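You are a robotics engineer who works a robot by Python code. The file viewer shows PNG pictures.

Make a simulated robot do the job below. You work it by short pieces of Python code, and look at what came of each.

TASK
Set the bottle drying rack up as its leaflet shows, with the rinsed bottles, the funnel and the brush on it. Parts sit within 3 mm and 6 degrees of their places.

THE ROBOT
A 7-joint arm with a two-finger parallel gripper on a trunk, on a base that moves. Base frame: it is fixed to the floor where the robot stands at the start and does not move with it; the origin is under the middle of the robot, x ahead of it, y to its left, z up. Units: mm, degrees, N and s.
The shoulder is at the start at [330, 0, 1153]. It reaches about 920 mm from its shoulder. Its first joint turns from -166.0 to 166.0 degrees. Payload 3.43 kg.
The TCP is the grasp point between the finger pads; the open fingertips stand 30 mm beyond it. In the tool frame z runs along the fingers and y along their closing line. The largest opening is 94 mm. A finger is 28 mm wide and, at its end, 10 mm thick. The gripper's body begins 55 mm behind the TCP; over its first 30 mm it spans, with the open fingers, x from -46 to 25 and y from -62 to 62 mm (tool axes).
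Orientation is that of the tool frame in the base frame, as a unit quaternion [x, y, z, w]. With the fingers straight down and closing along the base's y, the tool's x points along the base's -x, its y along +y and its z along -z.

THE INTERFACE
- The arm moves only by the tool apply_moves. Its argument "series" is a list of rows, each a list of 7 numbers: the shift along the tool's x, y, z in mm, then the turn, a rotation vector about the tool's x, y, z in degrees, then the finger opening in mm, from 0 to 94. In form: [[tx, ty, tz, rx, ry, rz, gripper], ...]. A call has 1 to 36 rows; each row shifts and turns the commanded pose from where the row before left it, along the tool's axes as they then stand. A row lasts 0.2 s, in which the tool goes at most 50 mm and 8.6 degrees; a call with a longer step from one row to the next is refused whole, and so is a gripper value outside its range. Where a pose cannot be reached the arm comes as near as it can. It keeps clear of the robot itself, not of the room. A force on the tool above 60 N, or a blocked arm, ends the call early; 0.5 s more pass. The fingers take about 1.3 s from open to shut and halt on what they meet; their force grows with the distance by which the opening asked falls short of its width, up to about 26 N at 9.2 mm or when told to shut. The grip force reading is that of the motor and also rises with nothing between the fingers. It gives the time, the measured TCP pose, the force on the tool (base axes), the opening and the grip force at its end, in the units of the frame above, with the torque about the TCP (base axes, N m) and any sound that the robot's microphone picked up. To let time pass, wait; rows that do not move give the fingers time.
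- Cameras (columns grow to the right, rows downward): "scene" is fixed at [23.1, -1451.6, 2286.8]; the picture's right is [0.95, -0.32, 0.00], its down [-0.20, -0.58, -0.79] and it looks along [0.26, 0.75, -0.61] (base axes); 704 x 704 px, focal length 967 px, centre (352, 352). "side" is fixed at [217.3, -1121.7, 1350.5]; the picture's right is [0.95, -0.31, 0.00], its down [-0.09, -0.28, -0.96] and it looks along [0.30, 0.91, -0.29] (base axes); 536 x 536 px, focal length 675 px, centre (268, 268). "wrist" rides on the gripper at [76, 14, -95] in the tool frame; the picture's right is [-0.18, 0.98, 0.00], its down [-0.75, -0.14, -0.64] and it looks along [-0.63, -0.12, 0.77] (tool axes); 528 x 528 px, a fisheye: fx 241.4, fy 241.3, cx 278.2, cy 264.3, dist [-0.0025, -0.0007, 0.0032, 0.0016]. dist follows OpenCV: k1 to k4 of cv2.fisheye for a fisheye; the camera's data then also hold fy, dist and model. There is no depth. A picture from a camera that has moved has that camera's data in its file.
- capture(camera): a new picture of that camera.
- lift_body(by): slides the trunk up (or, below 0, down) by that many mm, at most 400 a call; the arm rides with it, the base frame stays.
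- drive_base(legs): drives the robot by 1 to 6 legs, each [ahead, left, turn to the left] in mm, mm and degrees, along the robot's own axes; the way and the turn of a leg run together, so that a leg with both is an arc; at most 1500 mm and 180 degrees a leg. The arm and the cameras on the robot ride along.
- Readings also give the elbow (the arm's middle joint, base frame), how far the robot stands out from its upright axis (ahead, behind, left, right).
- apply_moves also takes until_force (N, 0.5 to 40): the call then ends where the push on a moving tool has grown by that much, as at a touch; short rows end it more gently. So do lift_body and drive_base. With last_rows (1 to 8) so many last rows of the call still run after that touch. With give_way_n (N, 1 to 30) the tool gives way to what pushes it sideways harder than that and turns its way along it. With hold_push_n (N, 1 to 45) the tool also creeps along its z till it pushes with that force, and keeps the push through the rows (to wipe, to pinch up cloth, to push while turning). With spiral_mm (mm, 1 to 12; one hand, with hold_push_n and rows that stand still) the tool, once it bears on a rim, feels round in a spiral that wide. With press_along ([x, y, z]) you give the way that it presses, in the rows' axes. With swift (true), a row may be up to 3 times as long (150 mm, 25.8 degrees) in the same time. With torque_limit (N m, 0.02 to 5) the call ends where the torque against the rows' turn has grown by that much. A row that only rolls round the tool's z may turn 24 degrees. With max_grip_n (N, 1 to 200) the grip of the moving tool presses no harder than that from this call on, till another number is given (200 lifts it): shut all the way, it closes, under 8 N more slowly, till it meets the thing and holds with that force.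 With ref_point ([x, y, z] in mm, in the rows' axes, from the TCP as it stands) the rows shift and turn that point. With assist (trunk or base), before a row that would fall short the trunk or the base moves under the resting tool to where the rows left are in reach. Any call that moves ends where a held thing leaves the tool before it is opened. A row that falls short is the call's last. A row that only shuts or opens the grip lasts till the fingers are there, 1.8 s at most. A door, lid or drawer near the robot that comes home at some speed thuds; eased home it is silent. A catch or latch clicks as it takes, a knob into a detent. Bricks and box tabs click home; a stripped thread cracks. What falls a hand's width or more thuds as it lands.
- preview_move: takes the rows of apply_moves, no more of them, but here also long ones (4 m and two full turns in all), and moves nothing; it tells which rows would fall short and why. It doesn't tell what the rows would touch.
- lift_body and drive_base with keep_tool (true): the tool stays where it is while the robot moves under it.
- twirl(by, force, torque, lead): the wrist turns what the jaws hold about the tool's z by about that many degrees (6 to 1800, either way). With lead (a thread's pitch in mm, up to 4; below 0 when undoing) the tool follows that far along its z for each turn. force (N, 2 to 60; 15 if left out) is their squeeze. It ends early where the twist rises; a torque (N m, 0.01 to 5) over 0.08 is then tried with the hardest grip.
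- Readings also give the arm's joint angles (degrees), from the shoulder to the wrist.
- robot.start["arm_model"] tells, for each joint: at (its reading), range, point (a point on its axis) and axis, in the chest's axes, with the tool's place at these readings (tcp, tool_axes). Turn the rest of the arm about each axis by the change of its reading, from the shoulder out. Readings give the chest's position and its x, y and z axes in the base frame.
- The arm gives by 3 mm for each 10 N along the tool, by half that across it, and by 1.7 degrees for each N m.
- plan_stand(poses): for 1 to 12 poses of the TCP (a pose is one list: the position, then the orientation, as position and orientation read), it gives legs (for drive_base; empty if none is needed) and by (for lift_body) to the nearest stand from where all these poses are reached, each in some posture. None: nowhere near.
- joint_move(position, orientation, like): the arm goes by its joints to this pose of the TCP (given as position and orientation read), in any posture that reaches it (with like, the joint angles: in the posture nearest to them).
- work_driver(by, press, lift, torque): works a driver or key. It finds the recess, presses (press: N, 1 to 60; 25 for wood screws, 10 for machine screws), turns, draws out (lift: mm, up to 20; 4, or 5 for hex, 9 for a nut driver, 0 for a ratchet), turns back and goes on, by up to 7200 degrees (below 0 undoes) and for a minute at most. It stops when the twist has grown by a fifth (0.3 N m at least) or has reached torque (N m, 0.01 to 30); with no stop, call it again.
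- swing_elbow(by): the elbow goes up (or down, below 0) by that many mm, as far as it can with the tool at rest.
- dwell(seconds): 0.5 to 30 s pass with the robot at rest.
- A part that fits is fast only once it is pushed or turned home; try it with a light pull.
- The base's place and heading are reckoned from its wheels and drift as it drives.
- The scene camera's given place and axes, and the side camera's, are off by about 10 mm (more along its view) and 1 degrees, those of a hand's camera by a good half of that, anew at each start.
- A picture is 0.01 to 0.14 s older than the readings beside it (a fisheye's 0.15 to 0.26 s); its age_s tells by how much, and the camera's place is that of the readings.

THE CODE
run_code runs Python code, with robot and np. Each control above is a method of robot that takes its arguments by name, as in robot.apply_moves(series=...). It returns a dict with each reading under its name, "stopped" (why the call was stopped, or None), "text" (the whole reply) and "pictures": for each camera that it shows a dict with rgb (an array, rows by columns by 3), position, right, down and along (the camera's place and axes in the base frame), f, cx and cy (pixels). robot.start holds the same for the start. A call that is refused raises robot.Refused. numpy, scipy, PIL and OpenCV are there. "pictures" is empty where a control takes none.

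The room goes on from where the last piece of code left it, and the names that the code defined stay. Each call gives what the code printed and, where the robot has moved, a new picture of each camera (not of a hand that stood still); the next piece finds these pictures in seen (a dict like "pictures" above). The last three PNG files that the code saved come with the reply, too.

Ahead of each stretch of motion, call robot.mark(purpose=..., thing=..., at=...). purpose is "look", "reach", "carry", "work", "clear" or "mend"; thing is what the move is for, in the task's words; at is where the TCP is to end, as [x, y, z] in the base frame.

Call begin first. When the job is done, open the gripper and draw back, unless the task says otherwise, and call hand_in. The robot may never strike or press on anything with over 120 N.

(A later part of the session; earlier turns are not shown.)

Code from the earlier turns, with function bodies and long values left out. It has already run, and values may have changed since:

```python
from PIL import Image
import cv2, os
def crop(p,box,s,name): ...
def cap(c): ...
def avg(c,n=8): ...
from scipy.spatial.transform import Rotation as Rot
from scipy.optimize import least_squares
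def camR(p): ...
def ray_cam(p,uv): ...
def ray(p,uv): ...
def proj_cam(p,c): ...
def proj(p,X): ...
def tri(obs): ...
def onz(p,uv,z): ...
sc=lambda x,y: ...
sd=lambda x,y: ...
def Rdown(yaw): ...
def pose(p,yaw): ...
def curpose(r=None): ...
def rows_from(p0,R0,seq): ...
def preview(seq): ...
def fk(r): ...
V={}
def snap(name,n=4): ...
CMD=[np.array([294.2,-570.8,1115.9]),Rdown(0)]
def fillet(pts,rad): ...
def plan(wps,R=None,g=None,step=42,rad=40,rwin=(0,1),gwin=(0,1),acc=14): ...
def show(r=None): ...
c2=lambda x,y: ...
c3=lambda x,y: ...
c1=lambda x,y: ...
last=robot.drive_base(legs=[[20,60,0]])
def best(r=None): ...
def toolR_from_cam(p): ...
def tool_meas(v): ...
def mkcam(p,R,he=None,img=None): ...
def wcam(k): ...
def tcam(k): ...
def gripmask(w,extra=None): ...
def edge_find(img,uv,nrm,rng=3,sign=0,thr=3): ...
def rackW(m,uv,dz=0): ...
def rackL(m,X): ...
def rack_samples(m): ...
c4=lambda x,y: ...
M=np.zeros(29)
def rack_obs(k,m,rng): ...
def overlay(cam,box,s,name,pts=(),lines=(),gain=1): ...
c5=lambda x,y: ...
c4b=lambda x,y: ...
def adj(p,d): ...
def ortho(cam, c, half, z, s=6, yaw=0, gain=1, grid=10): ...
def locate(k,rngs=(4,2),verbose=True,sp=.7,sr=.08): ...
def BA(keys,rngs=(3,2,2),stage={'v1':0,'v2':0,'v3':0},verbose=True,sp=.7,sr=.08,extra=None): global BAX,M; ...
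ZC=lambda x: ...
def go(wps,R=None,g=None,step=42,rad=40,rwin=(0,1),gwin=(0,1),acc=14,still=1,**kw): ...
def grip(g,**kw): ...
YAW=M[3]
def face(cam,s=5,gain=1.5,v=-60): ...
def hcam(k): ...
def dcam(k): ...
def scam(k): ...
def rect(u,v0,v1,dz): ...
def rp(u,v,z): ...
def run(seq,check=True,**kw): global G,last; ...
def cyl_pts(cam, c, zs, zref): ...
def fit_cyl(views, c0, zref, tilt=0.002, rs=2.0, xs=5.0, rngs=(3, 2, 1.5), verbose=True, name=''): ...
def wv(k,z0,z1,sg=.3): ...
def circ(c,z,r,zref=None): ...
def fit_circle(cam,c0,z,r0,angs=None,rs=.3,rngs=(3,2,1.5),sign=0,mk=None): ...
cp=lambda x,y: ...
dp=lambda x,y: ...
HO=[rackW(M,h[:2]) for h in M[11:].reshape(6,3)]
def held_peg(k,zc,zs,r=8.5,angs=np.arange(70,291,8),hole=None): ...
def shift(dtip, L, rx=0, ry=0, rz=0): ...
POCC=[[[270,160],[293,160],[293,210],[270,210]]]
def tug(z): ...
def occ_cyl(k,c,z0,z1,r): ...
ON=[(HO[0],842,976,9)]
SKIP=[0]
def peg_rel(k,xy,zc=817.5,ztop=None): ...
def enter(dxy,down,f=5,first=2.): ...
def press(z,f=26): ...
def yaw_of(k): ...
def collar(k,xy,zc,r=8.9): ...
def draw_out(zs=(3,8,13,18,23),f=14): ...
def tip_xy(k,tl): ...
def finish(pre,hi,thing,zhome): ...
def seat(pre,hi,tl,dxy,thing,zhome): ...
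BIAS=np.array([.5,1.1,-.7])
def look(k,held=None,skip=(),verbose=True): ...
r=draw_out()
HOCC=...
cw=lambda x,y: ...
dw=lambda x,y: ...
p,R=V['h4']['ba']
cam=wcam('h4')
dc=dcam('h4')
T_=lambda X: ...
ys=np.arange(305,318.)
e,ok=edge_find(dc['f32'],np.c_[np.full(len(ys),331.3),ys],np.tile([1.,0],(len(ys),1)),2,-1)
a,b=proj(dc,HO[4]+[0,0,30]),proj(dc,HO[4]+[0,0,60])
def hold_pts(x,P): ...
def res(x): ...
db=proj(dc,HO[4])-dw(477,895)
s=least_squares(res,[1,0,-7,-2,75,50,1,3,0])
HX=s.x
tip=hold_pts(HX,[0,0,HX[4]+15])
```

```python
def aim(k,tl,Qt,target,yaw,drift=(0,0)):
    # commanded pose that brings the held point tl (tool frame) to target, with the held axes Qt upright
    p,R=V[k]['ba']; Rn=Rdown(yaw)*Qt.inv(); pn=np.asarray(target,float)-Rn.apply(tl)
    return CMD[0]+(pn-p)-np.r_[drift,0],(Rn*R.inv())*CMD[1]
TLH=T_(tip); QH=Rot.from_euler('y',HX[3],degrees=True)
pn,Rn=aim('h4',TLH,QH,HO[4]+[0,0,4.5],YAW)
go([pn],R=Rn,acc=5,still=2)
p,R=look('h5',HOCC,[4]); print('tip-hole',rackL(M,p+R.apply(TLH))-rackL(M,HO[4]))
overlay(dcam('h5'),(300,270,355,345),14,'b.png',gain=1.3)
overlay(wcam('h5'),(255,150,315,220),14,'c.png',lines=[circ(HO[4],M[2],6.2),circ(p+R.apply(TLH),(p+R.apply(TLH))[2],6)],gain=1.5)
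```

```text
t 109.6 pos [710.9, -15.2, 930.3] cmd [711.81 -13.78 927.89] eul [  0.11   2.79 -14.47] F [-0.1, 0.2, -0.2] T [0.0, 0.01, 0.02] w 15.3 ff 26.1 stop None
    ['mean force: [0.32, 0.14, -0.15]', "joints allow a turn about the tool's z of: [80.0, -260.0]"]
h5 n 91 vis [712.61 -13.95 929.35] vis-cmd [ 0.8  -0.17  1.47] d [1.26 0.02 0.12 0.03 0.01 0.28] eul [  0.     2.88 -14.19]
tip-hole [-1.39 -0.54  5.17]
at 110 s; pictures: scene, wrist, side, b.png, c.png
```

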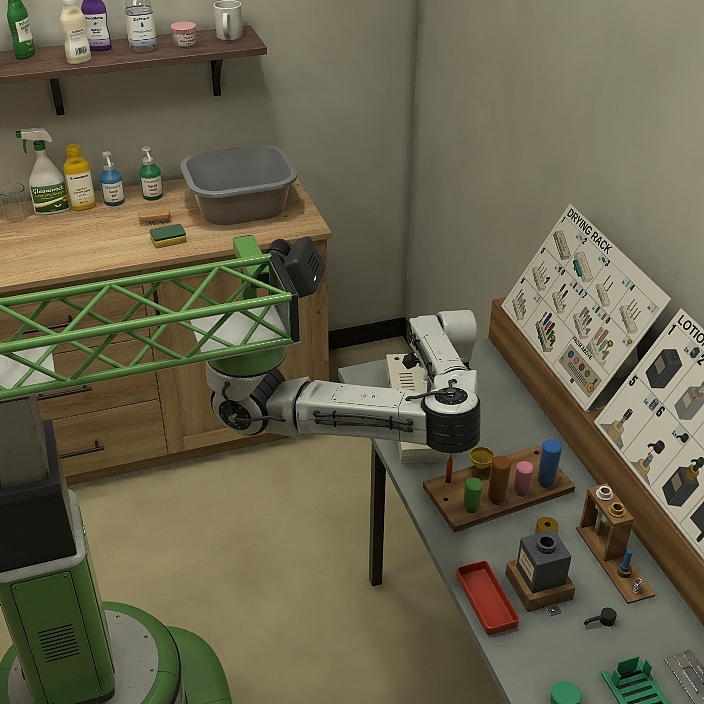

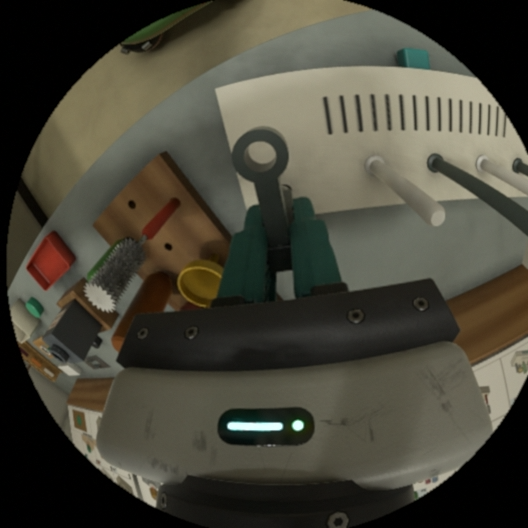

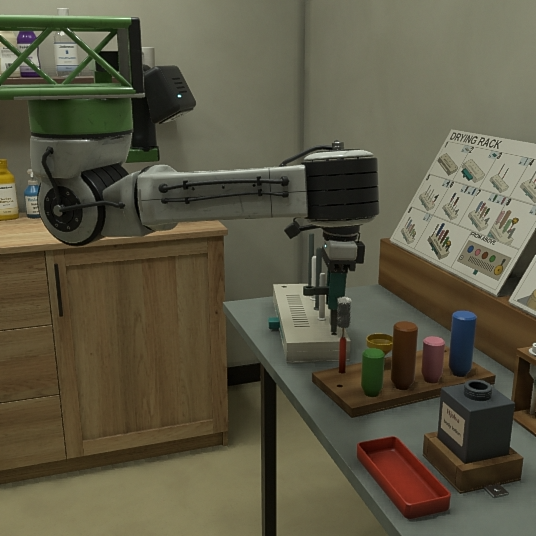

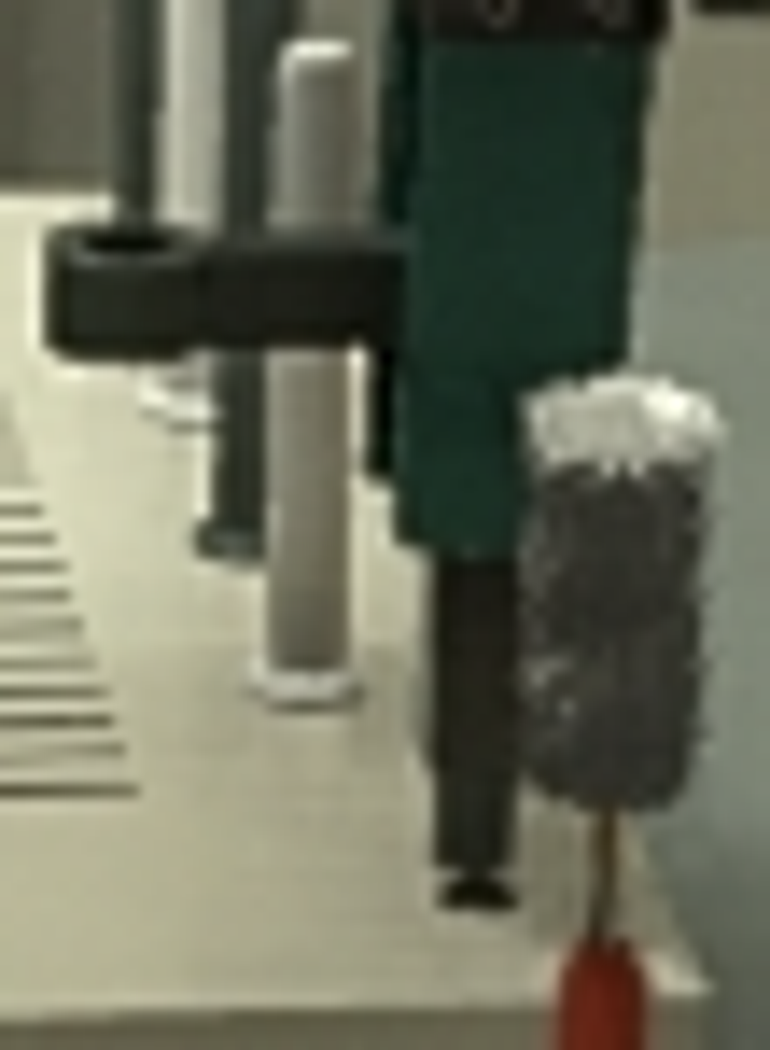

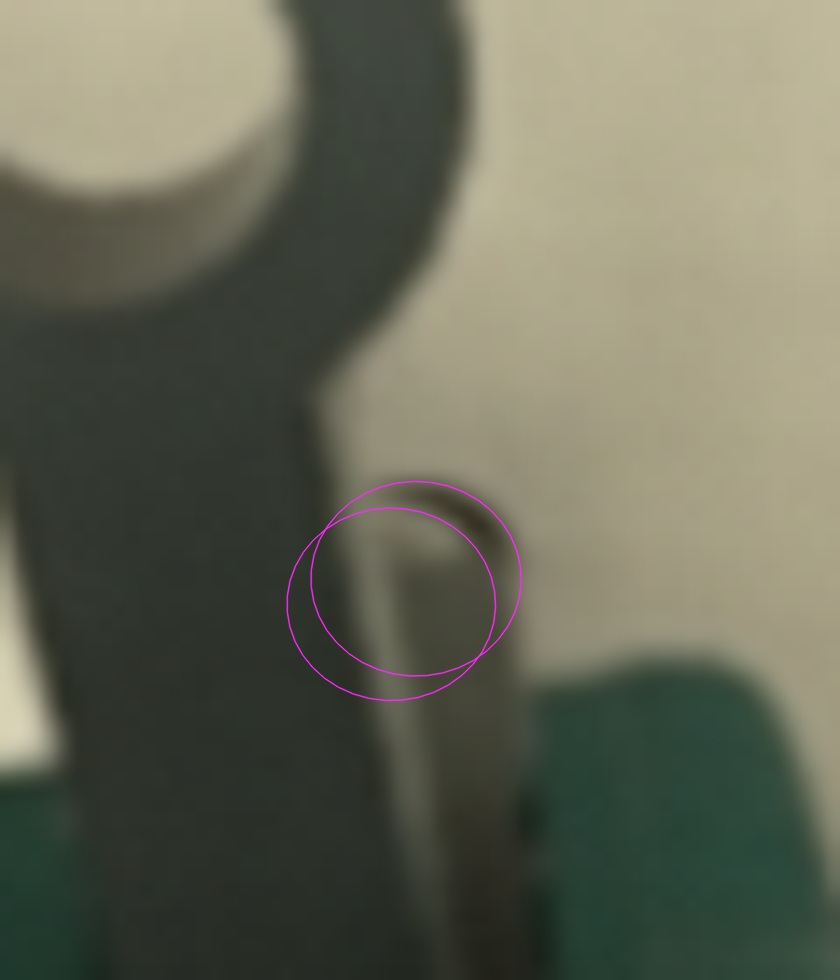

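```python
POCC0=POCC; POCC=HOCC
def finish(pre,hi,thing,zhome):
    robot.mark(purpose='work',thing=thing,at=[round(HO[hi][0]),round(HO[hi][1]),round(zhome)])
    press(zhome-10.5); snapped='snap' in last['text']; k=pre+'b'; look(k,POCC,[hi])
    if snapped:
        tug(V[k]['ba'][0][2]+0.3); look(pre+'c',POCC,[hi])
    return snapped
print(seat('h6',4,TLH,[.75,1.05],'funnel holder',909.0))
k=list(V)[-1]
overlay(dcam(k),(300,270,355,345),12,'b.png',gain=1.3)
Image.fromarray(ortho(wcam(k),HO[4],(30,70),V[k]['ba'][0][2]+7.6,6,YAW,1.6)).save('a.png')
```

```text
t 111.0 pos [713.0, -12.9, 919.8] cmd [712.56 -12.73 917.53] eul [ -0.01   2.77 -14.48] F [0.8, -0.3, 1.7] T [0.0, -0.1, 0.0] w 15.3 ff 26.2 stop None
    ["joints allow a turn about the tool's z of: [70.0, -260.0]"]
h6a n 92 vis [714.27 -12.72 921.06] vis-cmd [1.71 0.01 3.53] d [ 1.03 -0.68  1.7   0.07  0.01  0.24] eul [  0.04   2.73 -14.18]
tip-hole [1.01 0.01] above home 12.060762177584934
t 112.3 pos [712.9, -13.8, 909.5] cmd [712.56 -12.73 898.5 ] eul [ -0.13   2.87 -14.48] F [-3.2, -0.4, 20.5] T [-0.11, 0.2, -0.03] w 15.3 ff 26.0 stop None
    ["joints allow a turn about the tool's z of: [70.0, -260.0]", 'heard: snap']
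h6b n 89 vis [714.61 -12.82 908.09] vis-cmd [ 2.05 -0.09  9.59] d [ 0.83  0.54 -0.45  0.14  0.01  0.27] eul [  0.01   2.93 -14.21]
t 113.2 pos [712.9, -13.9, 909.6] cmd [712.56 -12.73 908.39] eul [ -0.15   2.98 -14.48] F [-0.1, 1.3, -7.3] T [0.04, -0.02, -0.01] w 15.3 ff 26.2 stop None
    ['mean force: [0.19, 0.07, -6.15]', "joints allow a turn about the tool's z of: [70.0, -260.0]"]
h6c n 88 vis [714.64 -12.76 908.12] vis-cmd [ 2.08 -0.03 -0.27] d [ 0.84  0.23 -0.22  0.07  0.    0.22] eul [ -0.02   2.95 -14.22]
True
at 113 s; pictures: scene, wrist, side, b.png, a.png
```

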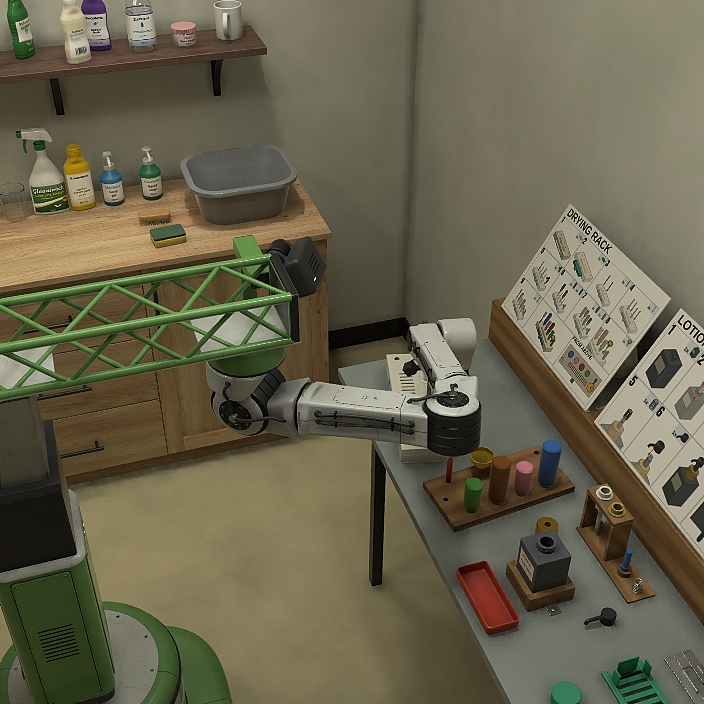

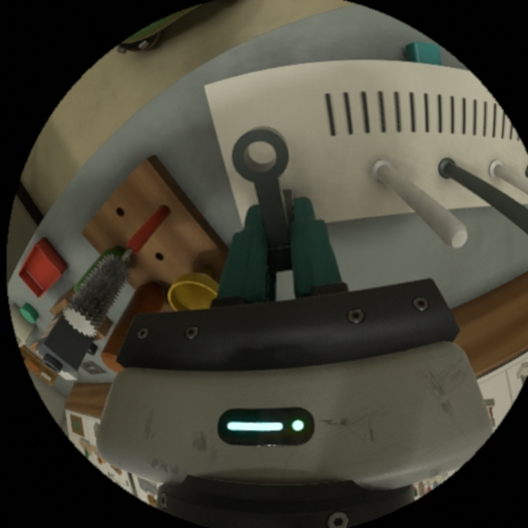

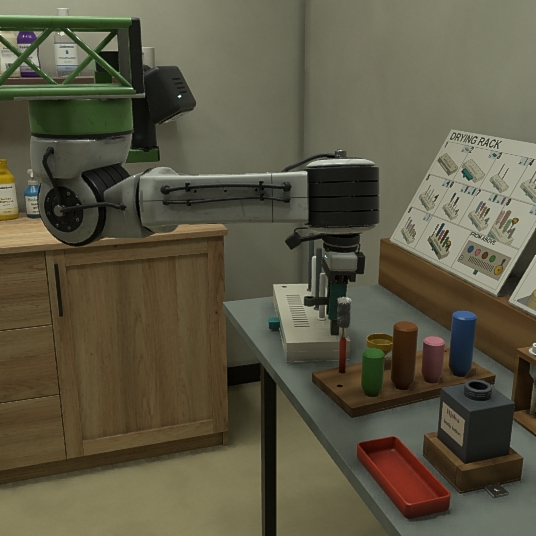

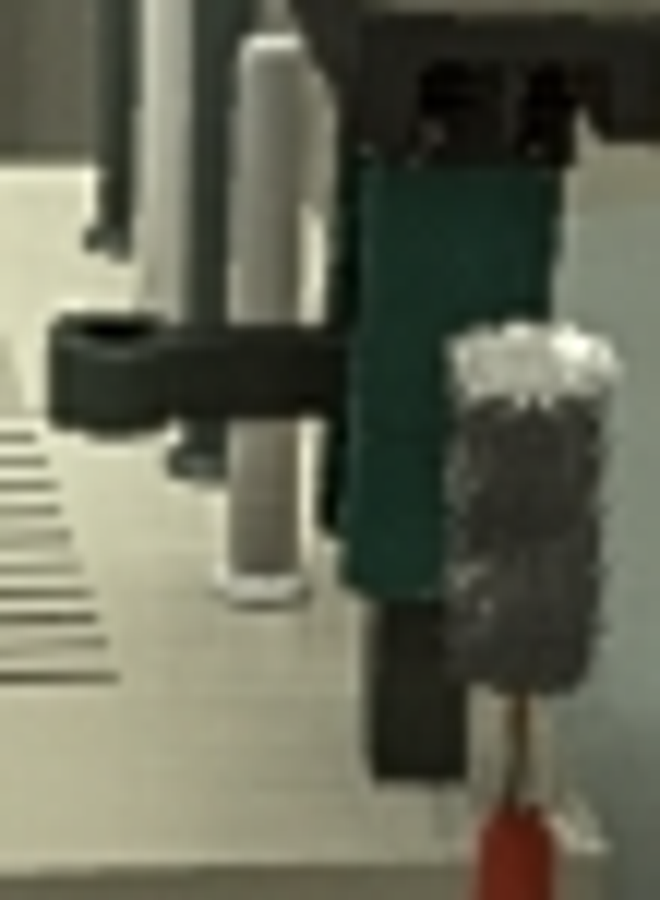

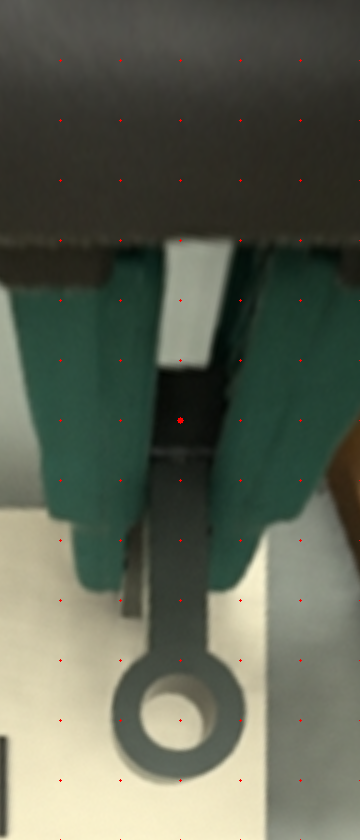

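```python
RING=rackW(M,[M[23],M[24]-50],74.5)
ON+= [(HO[4],842,917,12),(RING,900,917,12),((RING+HO[4])/2,900,917,16)]; SKIP.append(4)
robot.mark(purpose='clear',thing='funnel holder',at=[735,-20,980])
grip(28)
robot.mark(purpose='reach',thing='brown bottle',at=[753,-204,920])
go([[738,-19,988],[753,-196,988],[753.3,-204.2,973]],R=0,g=54,rad=[30,12],rwin=(.25,.92),gwin=(.3,.9),still=2)
# the rack turned by 0.27 degrees at a pull: update its model pose
ks=['h4','h5','h6a','h6b','h6c']; ds=[];ya=[];ce=[]
for k in ks:
    pm,Rm=tool_meas(V[k])[:2]; ds.append(pm+BIAS-V[k]['ba'][0]); ya.append((Rm*V[k]['ba'][1].inv()).as_rotvec(degrees=True)[2]); ce.append(V[k]['ba'][0])
ds=np.mean(ds,0); ds[2]=0; Q=Rot.from_euler('z',np.mean(ya),degrees=True); ce=np.mean(ce,0); mv=lambda X:ce+Q.apply(X-ce)+ds
M[:3]=mv(M[:3]); M[3]+=np.mean(ya); YAW=M[3]; HO=[rackW(M,h[:2]) for h in M[11:].reshape(6,3)]; ON=[(mv(o[0]),)+o[1:] for o in ON]; RING=mv(RING); print(M[:4],HO)
p,R=look('b1')
c,n,e=fit_circle(wcam('b1'),[753.3,-204.2],924,19,np.arange(-80,81,8),mk=gripmask(54)); print(c,n,e)
cy=fit_cyl([wv('b1',845,915),(dcam('b1'),838,918,None,.3)],[753.3,-204.2,0,0,19],910,tilt=.05,name='brown')
overlay(wcam('b1'),(200,130,370,280),7,'a.png',lines=[circ(c,924,c[2])],gain=1.5)
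overlay(dcam('b1'),(300,270,480,400),7,'b.png',gain=1.3)
```

```text
t 114.8 pos [713.4, -13.9, 909.4] cmd [712.56 -12.73 908.39] eul [ -0.15   2.98 -14.48] F [0.7, 0.6, -0.4] T [0.03, -0.01, 0.01] w 28.1 ff 0.1 stop None
    ['mean force: [-0.37, -0.26, -0.22]', "joints allow a turn about the tool's z of: [70.0, -260.0]"]
t 117.3 pos [753.9, -207.9, 975.5] cmd [ 753.3 -204.2  973. ] eul [-0.    0.23 -0.11] F [0.3, -0.4, -1.1] T [0.0, -0.01, 0.01] w 53.3 ff 0.1 stop None
    ['mean force: [-0.15, -0.78, 0.12]', "joints allow a turn about the tool's z of: [120.0, -220.0]"]
[711.99 126.97 841.84 -14.42] [array([763.62, 239.79, 841.84]), array([748.66, 181.69, 841.84]), array([733.71, 123.53, 841.84]), array([718.72,  65.33, 841.84]), array([712.17, -12.61, 841.84]), array([715.  , 283.25, 841.84])]
b1 n 26 vis [ 754.49 -206.24  974.88] vis-cmd [ 1.19 -2.04  1.88] d [-0.46  0.27  0.08  0.   -0.    0.02] eul [0.03 0.21 0.03]
[ 755.18 -204.49   18.91] 16 0.14
brown xy [ 754.39 -202.98] tilt deg [1.61 0.64] r 19.85 sd [0.28 0.21] [(29, 0.22), (30, 0.2)]
at 117 s; pictures: scene, wrist, side, a.png, b.png
```

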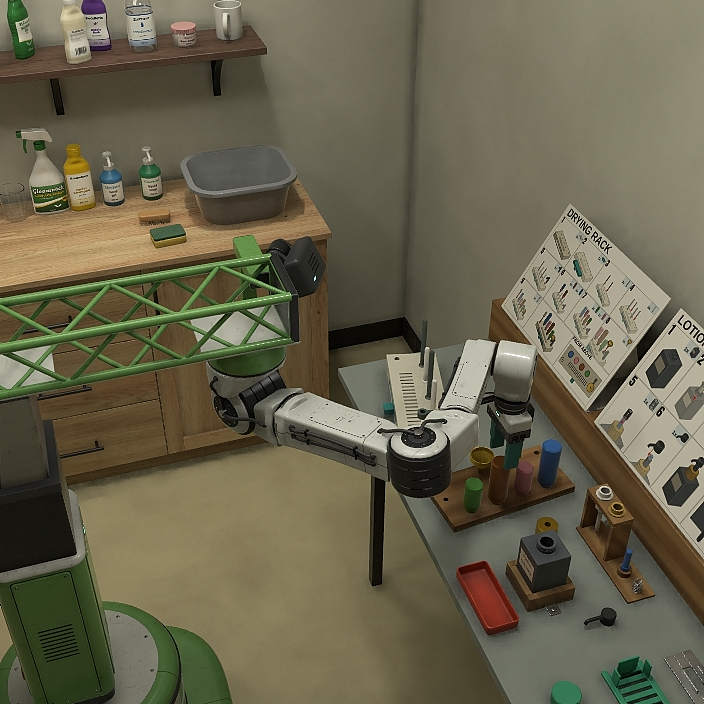

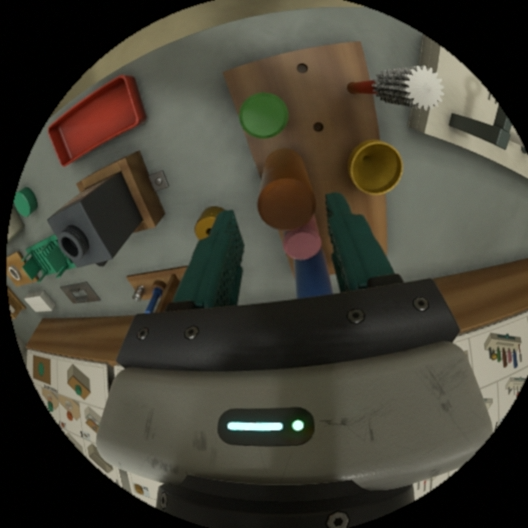

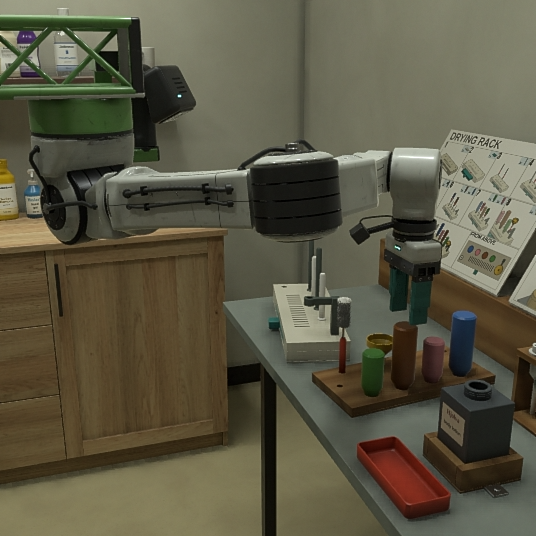

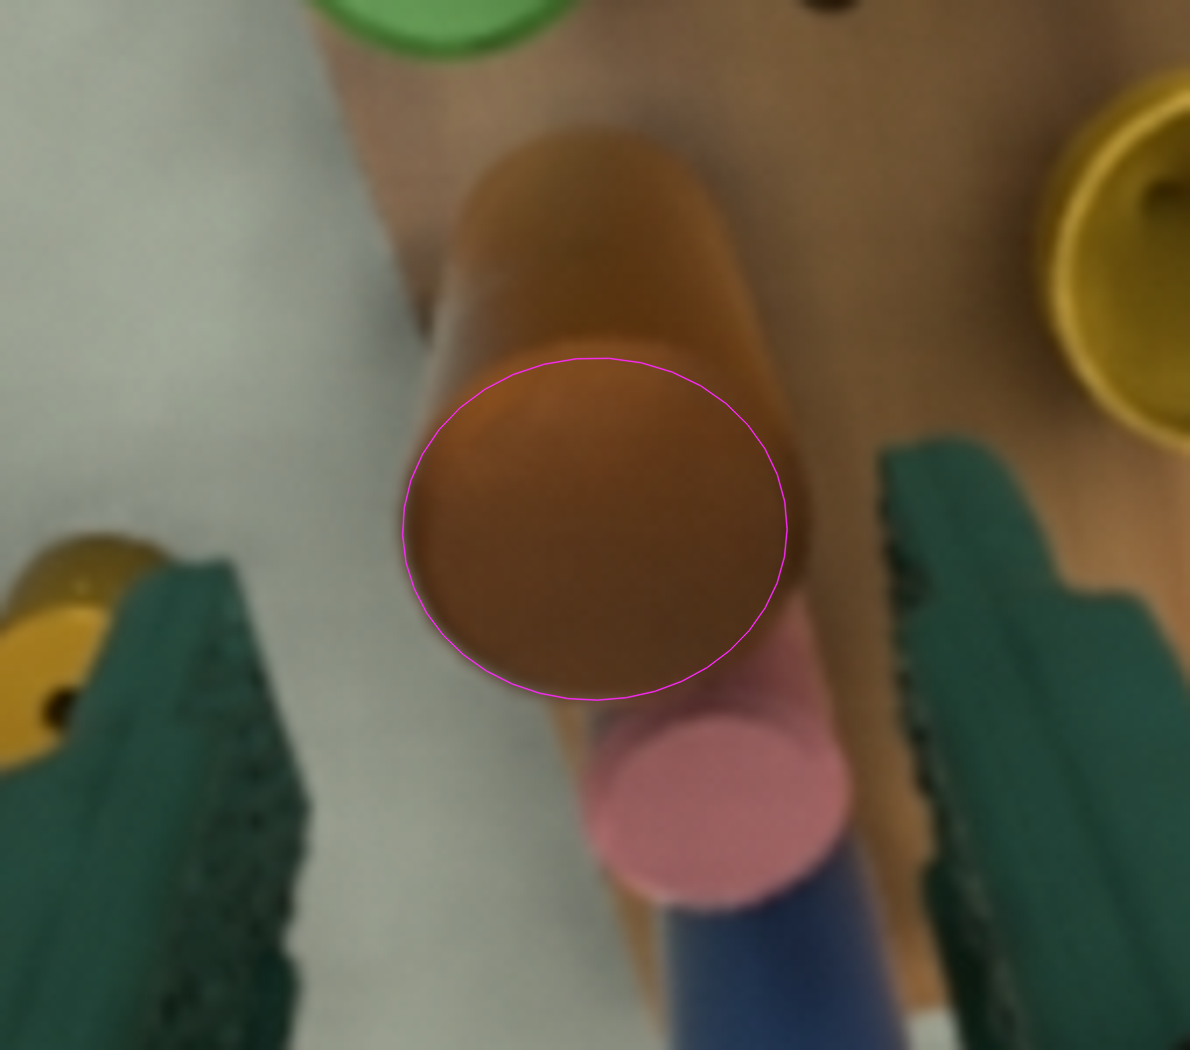

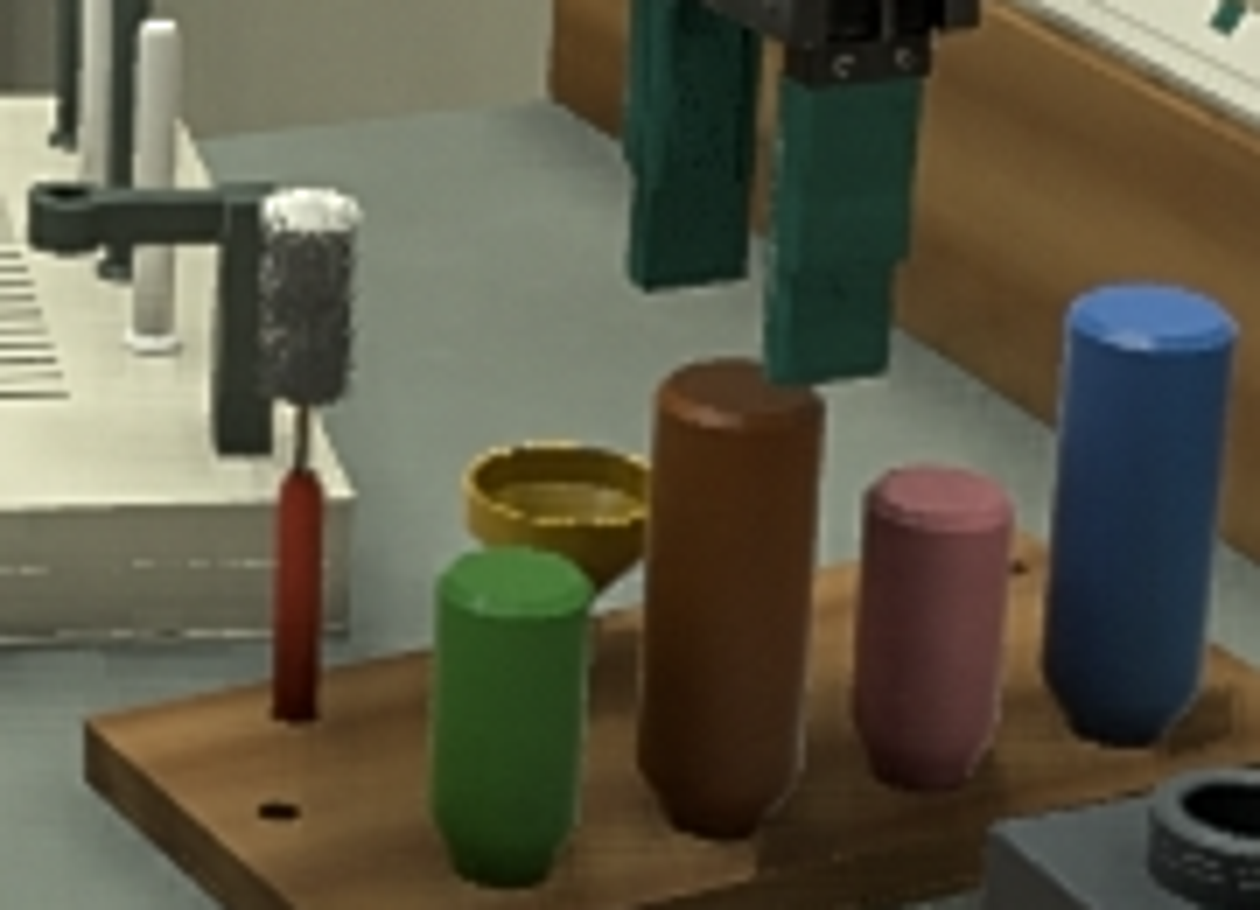

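```python
go([[753.3,-202.6,950],[753.3,-202.6,917]],g=50,gwin=(.5,.9),acc=9,rad=8,still=0)
grip(0); look('b2')
robot.mark(purpose='carry',thing='brown bottle',at=[734,124,970])
r=draw_out((3,8,13,18)); look('b3')
Image.fromarray(np.hstack([cv2.resize(np.clip(V[k]['w']['f32'][130:310,210:360]*1.7,0,255).astype(np.uint8),None,fx=4,fy=4,interpolation=cv2.INTER_CUBIC) for k in ('b2','b3')])).save('a.png')
BOCC=[[[245,150],[320,150],[335,300],[225,300]]]
if not r['stopped']:
    go([np.r_[CMD[0][:2],1010],[752,-60,1090],[735,95,1104]],rad=[30,60],still=2)
    look('b4',BOCC)
    overlay(dcam('b4'),(285,170,365,290),10,'b.png',gain=1.5)
    overlay(wcam('b4'),(200,110,370,300),6,'c.png',gain=1.5)
```

```text
t 118.5 pos [753.7, -203.7, 919.6] cmd [ 753.3 -202.6  917. ] eul [-0.    0.34 -0.11] F [-0.8, -0.5, 0.4] T [0.02, 0.01, -0.01] w 49.5 ff 0.0 stop None
    ["joints allow a turn about the tool's z of: [110.0, -220.0]"]
t 119.7 pos [755.2, -204.2, 918.1] cmd [ 753.3 -202.6  917. ] eul [0.   0.34 0.  ] F [-0.5, 0.5, -0.1] T [0.0, 0.0, -0.01] w 39.1 ff 26.0 stop None
    ['mean force: [0.24, -0.09, -0.13]', "joints allow a turn about the tool's z of: [110.0, -220.0]"]
b2 n 15 vis [ 755.06 -202.51  918.19] vis-cmd [1.76 0.09 1.19] d [-0.32  0.67  0.42  0.01  0.    0.01] eul [0.02 0.34 0.08]
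t 120.9 pos [753.0, -204.2, 937.3] cmd [ 753.3 -202.6  935. ] eul [0.   0.34 0.  ] F [0.2, -0.5, 0.7] T [0.0, 0.02, 0.0] w 39.1 ff 25.8 stop None
    ["joints allow a turn about the tool's z of: [120.0, -220.0]"]
b3 n 19 vis [ 753.68 -203.95  936.33] vis-cmd [ 0.38 -1.35  1.33] d [-0.29 -0.61 -0.5  -0.01  0.    0.01] eul [0.03 0.33 0.04]
t 123.8 pos [733.7, 95.0, 1106.5] cmd [ 735.   95. 1104.] eul [-0.    0.34 -0.11] F [0.1, 0.4, 0.2] T [-0.01, 0.02, 0.03] w 39.1 ff 25.7 stop None
    ['mean force: [-0.11, 0.43, 0.03]', "joints allow a turn about the tool's z of: [80.0, -260.0]"]
b4 n 138 vis [ 734.75   95.93 1107.5 ] vis-cmd [-0.25  0.93  3.5 ] d [-0.22  0.05  1.33 -0.02  0.02  0.03] eul [0.05 0.33 0.06]
at 124 s; pictures: scene, wrist, side, a.png, b.png, c.png
```

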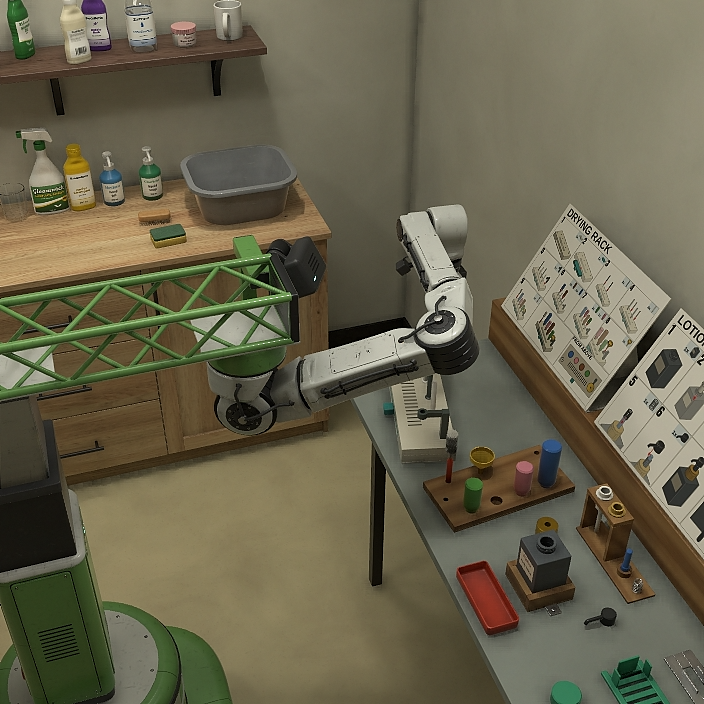

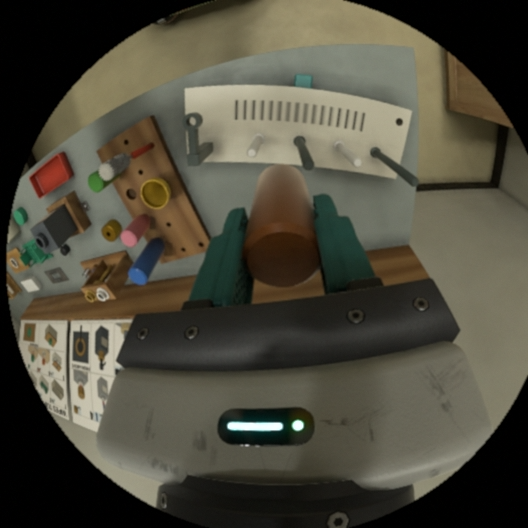

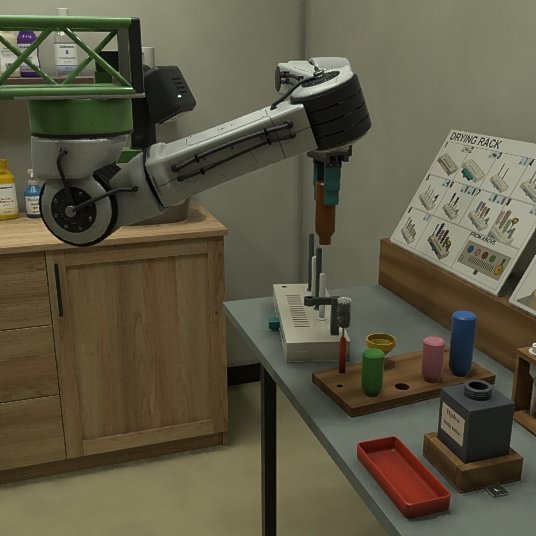

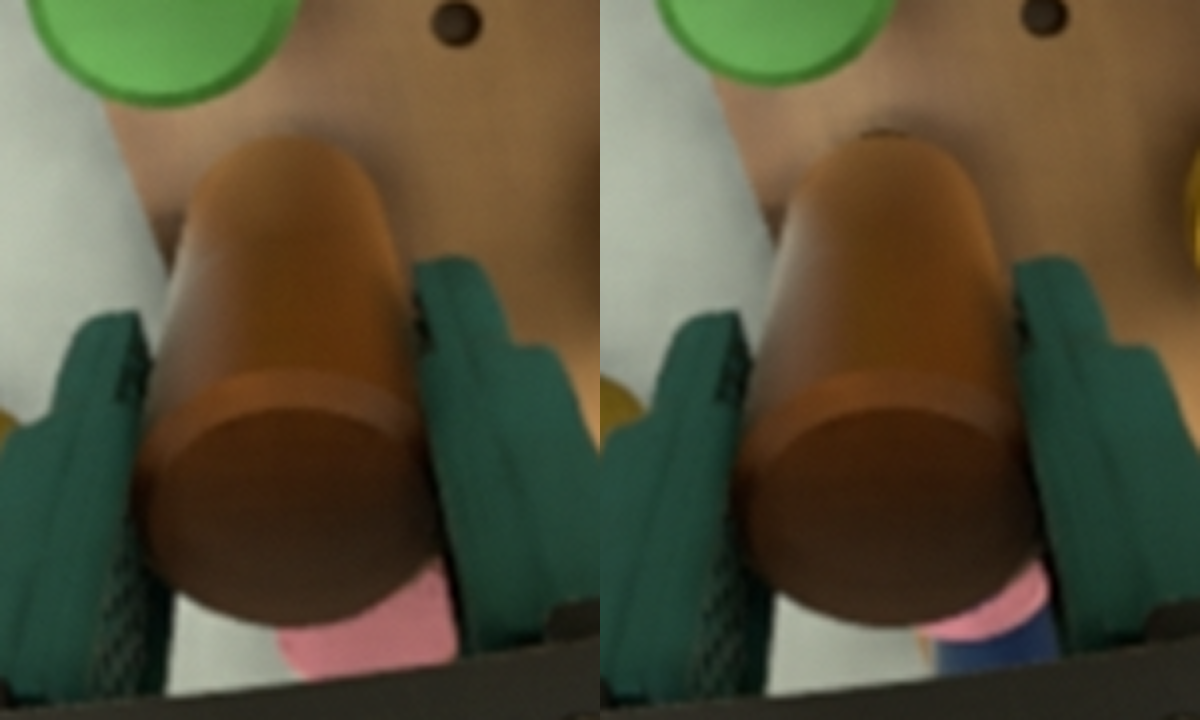

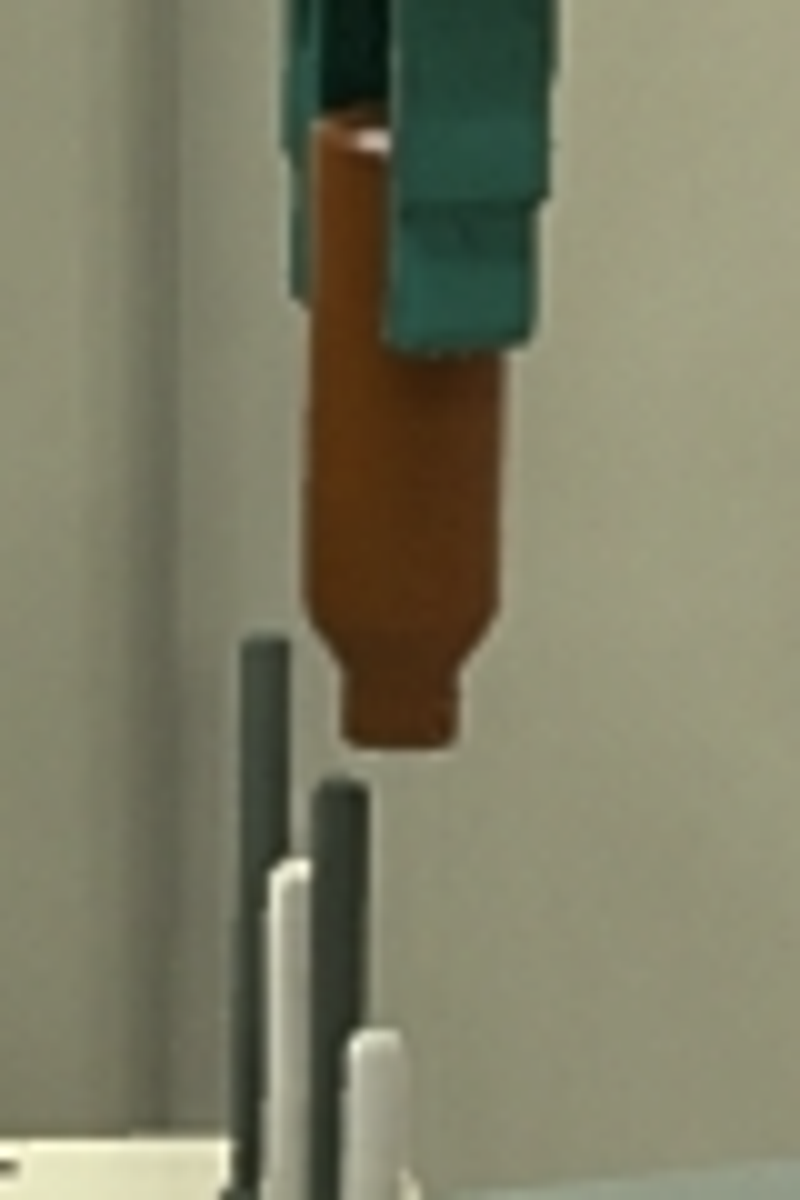

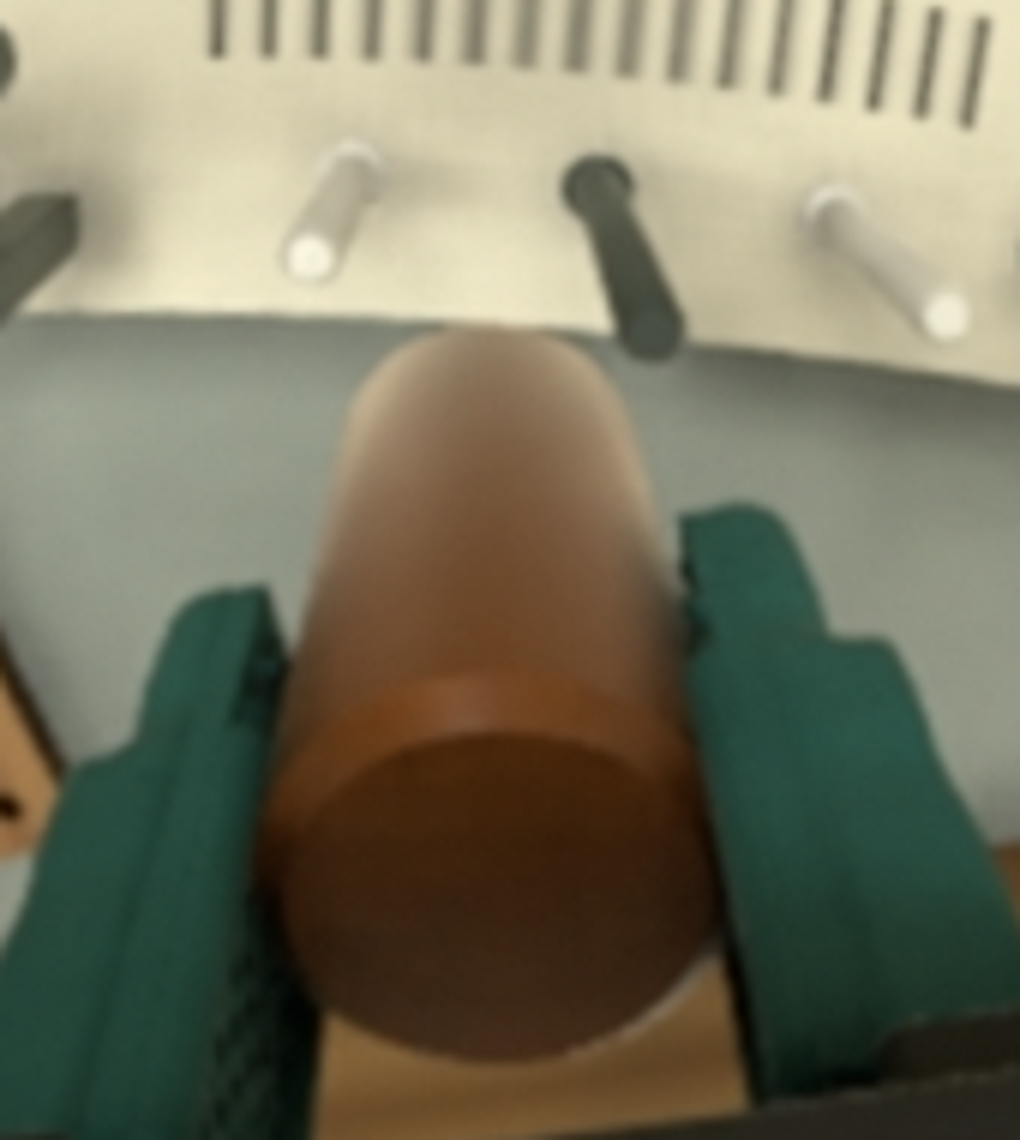

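```python
def held_cyl(k,r,zlo,zhi,L,name='',side=True):
    p,R=V[k]['ba']; vs=[(wcam(k),p[2]-zlo+4,p[2]-zhi,None,.3)]+([(dcam(k),p[2]-zlo,p[2]-zhi,None,.3)] if side else [])
    c=fit_cyl(vs,[p[0],p[1],0,0,r],p[2]-L,tilt=.015,rs=.3,name=name,rngs=(2.5,2,1.5))
    tl=R.inv().apply(np.r_[c[:2],p[2]-L]-p); print('tip in tool',tl); return c,tl
c,TLB=held_cyl('b4',20,82,36,115,'brown')
cp3=fit_cyl([(wcam('b4'),865,968,None,.3),(dcam('b4'),955,971,None,.3)],[*HO[2][:2],0,0,6],970,tilt=.005,name='peg3')
print(HO[2])
p=V['b4']['ba'][0]
overlay(dcam('b4'),(295,200,355,290),12,'b.png',lines=[circ(c,p[2]-115,12),circ(cp3,975,6),circ(HO[0],975,6),circ(HO[1],939,6),circ(HO[3],939,6)],gain=1.5)
```

```text
brown xy [735.88  99.52] tilt deg [-0.57 -3.46] r 19.13 sd [0.6  0.38] [(26, 0.19), (32, 0.12)]
tip in tool [ -1.79   3.5  114.99]
peg3 xy [734.09 123.15] tilt deg [-0.08 -0.06] r 5.79 sd [0.2  0.14] [(31, 0.1), (32, 0.13)]
[733.71 123.53 841.84]
at 124 s; pictures: b.png
```

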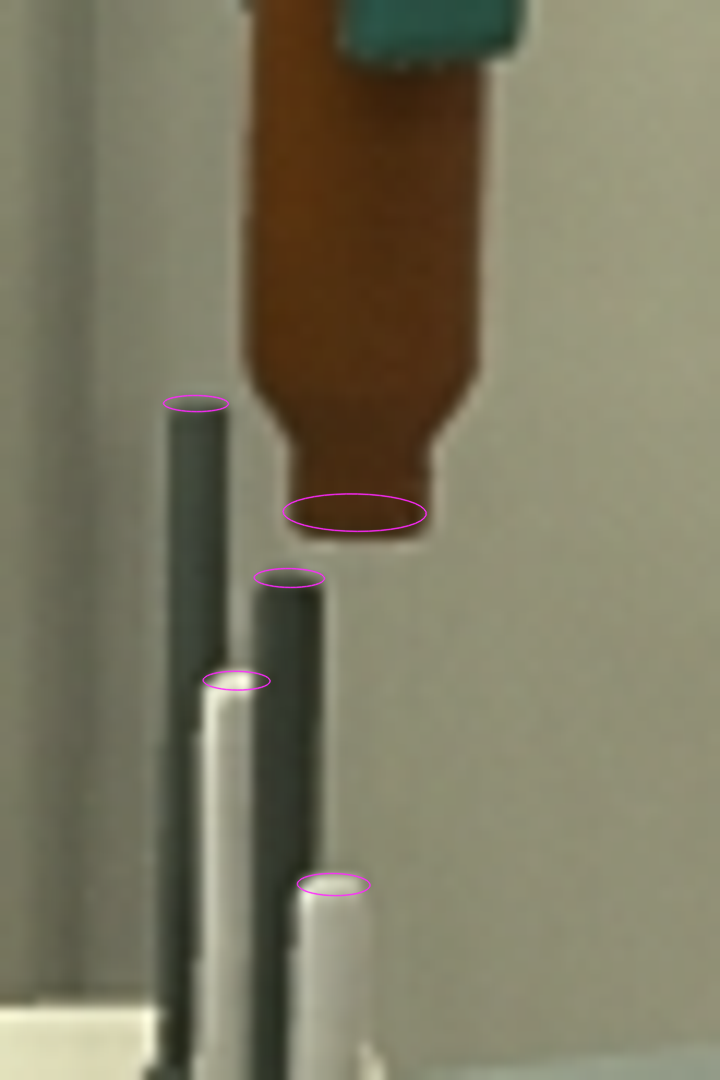

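```python
def held_side(k,r,zlo,zhi,L,name=''):
    p,R=V[k]['ba']; q=p+R.apply([0,-.35,L]); a=R.apply([0,-.003,1])
    c=fit_cyl([(dcam(k),p[2]-zlo,p[2]-zhi,None,.3)],[q[0],q[1],0,a[1]/a[2],r],p[2]-L,tilt=np.array([.01,.0005]),xs=np.array([3,.02]),rs=.5,name=name,rngs=(2.5,2,1.5))
    tl=R.inv().apply(np.r_[c[:2],p[2]-L]-p); print('tip in tool',tl); return c,tl
c,TLB=held_side('b4',20,82,36,117,'brown'); c2_,TL2=held_side('b4',12,113,103,117,'neck')
TLB=(TLB+TL2)/2; p,R=V['b4']['ba']
PEG3=np.array([733.95,123.35])
t=np.r_[PEG3-R.apply(TLB)[:2]-[.3,.8],975+117+5-1.5]; print(t)
go([t+[0,0,7],t],rad=6,acc=6,still=2)
p,R=look('b5',BOCC); print('mouth-peg',(p+R.apply(TLB))-np.r_[PEG3,975])
overlay(dcam('b5'),(295,200,355,290),12,'b.png',gain=1.5)
```

```text
brown xy [733.82  95.67] tilt deg [1.16 0.13] r 19.47 sd [0.57 0.02] [(32, 0.08)]
tip in tool [  0.26  -0.35 117.  ]
neck xy [735.12  95.67] tilt deg [-0.03  0.13] r 11.80 sd [0.15 0.02] [(32, 0.02)]
tip in tool [ -1.04  -0.35 117.  ]
[ 733.93  122.81 1095.5 ]
t 125.3 pos [733.7, 121.6, 1098.2] cmd [ 733.93  122.81 1095.5 ] eul [-0.    0.34 -0.11] F [-0.6, 0.7, -0.3] T [-0.02, 0.0, 0.0] w 39.1 ff 25.7 stop None
    ['mean force: [-0.03, 0.02, 0.0]', "joints allow a turn about the tool's z of: [90.0, -260.0]"]
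b5 n 133 vis [ 735.1   124.28 1098.51] vis-cmd [1.18 1.48 3.01] d [ 0.5   1.29  1.08 -0.02  0.01  0.07] eul [0.04 0.35 0.05]
mouth-peg [0.83 0.66 6.51]
at 125 s; pictures: scene, wrist, side, b.png
```

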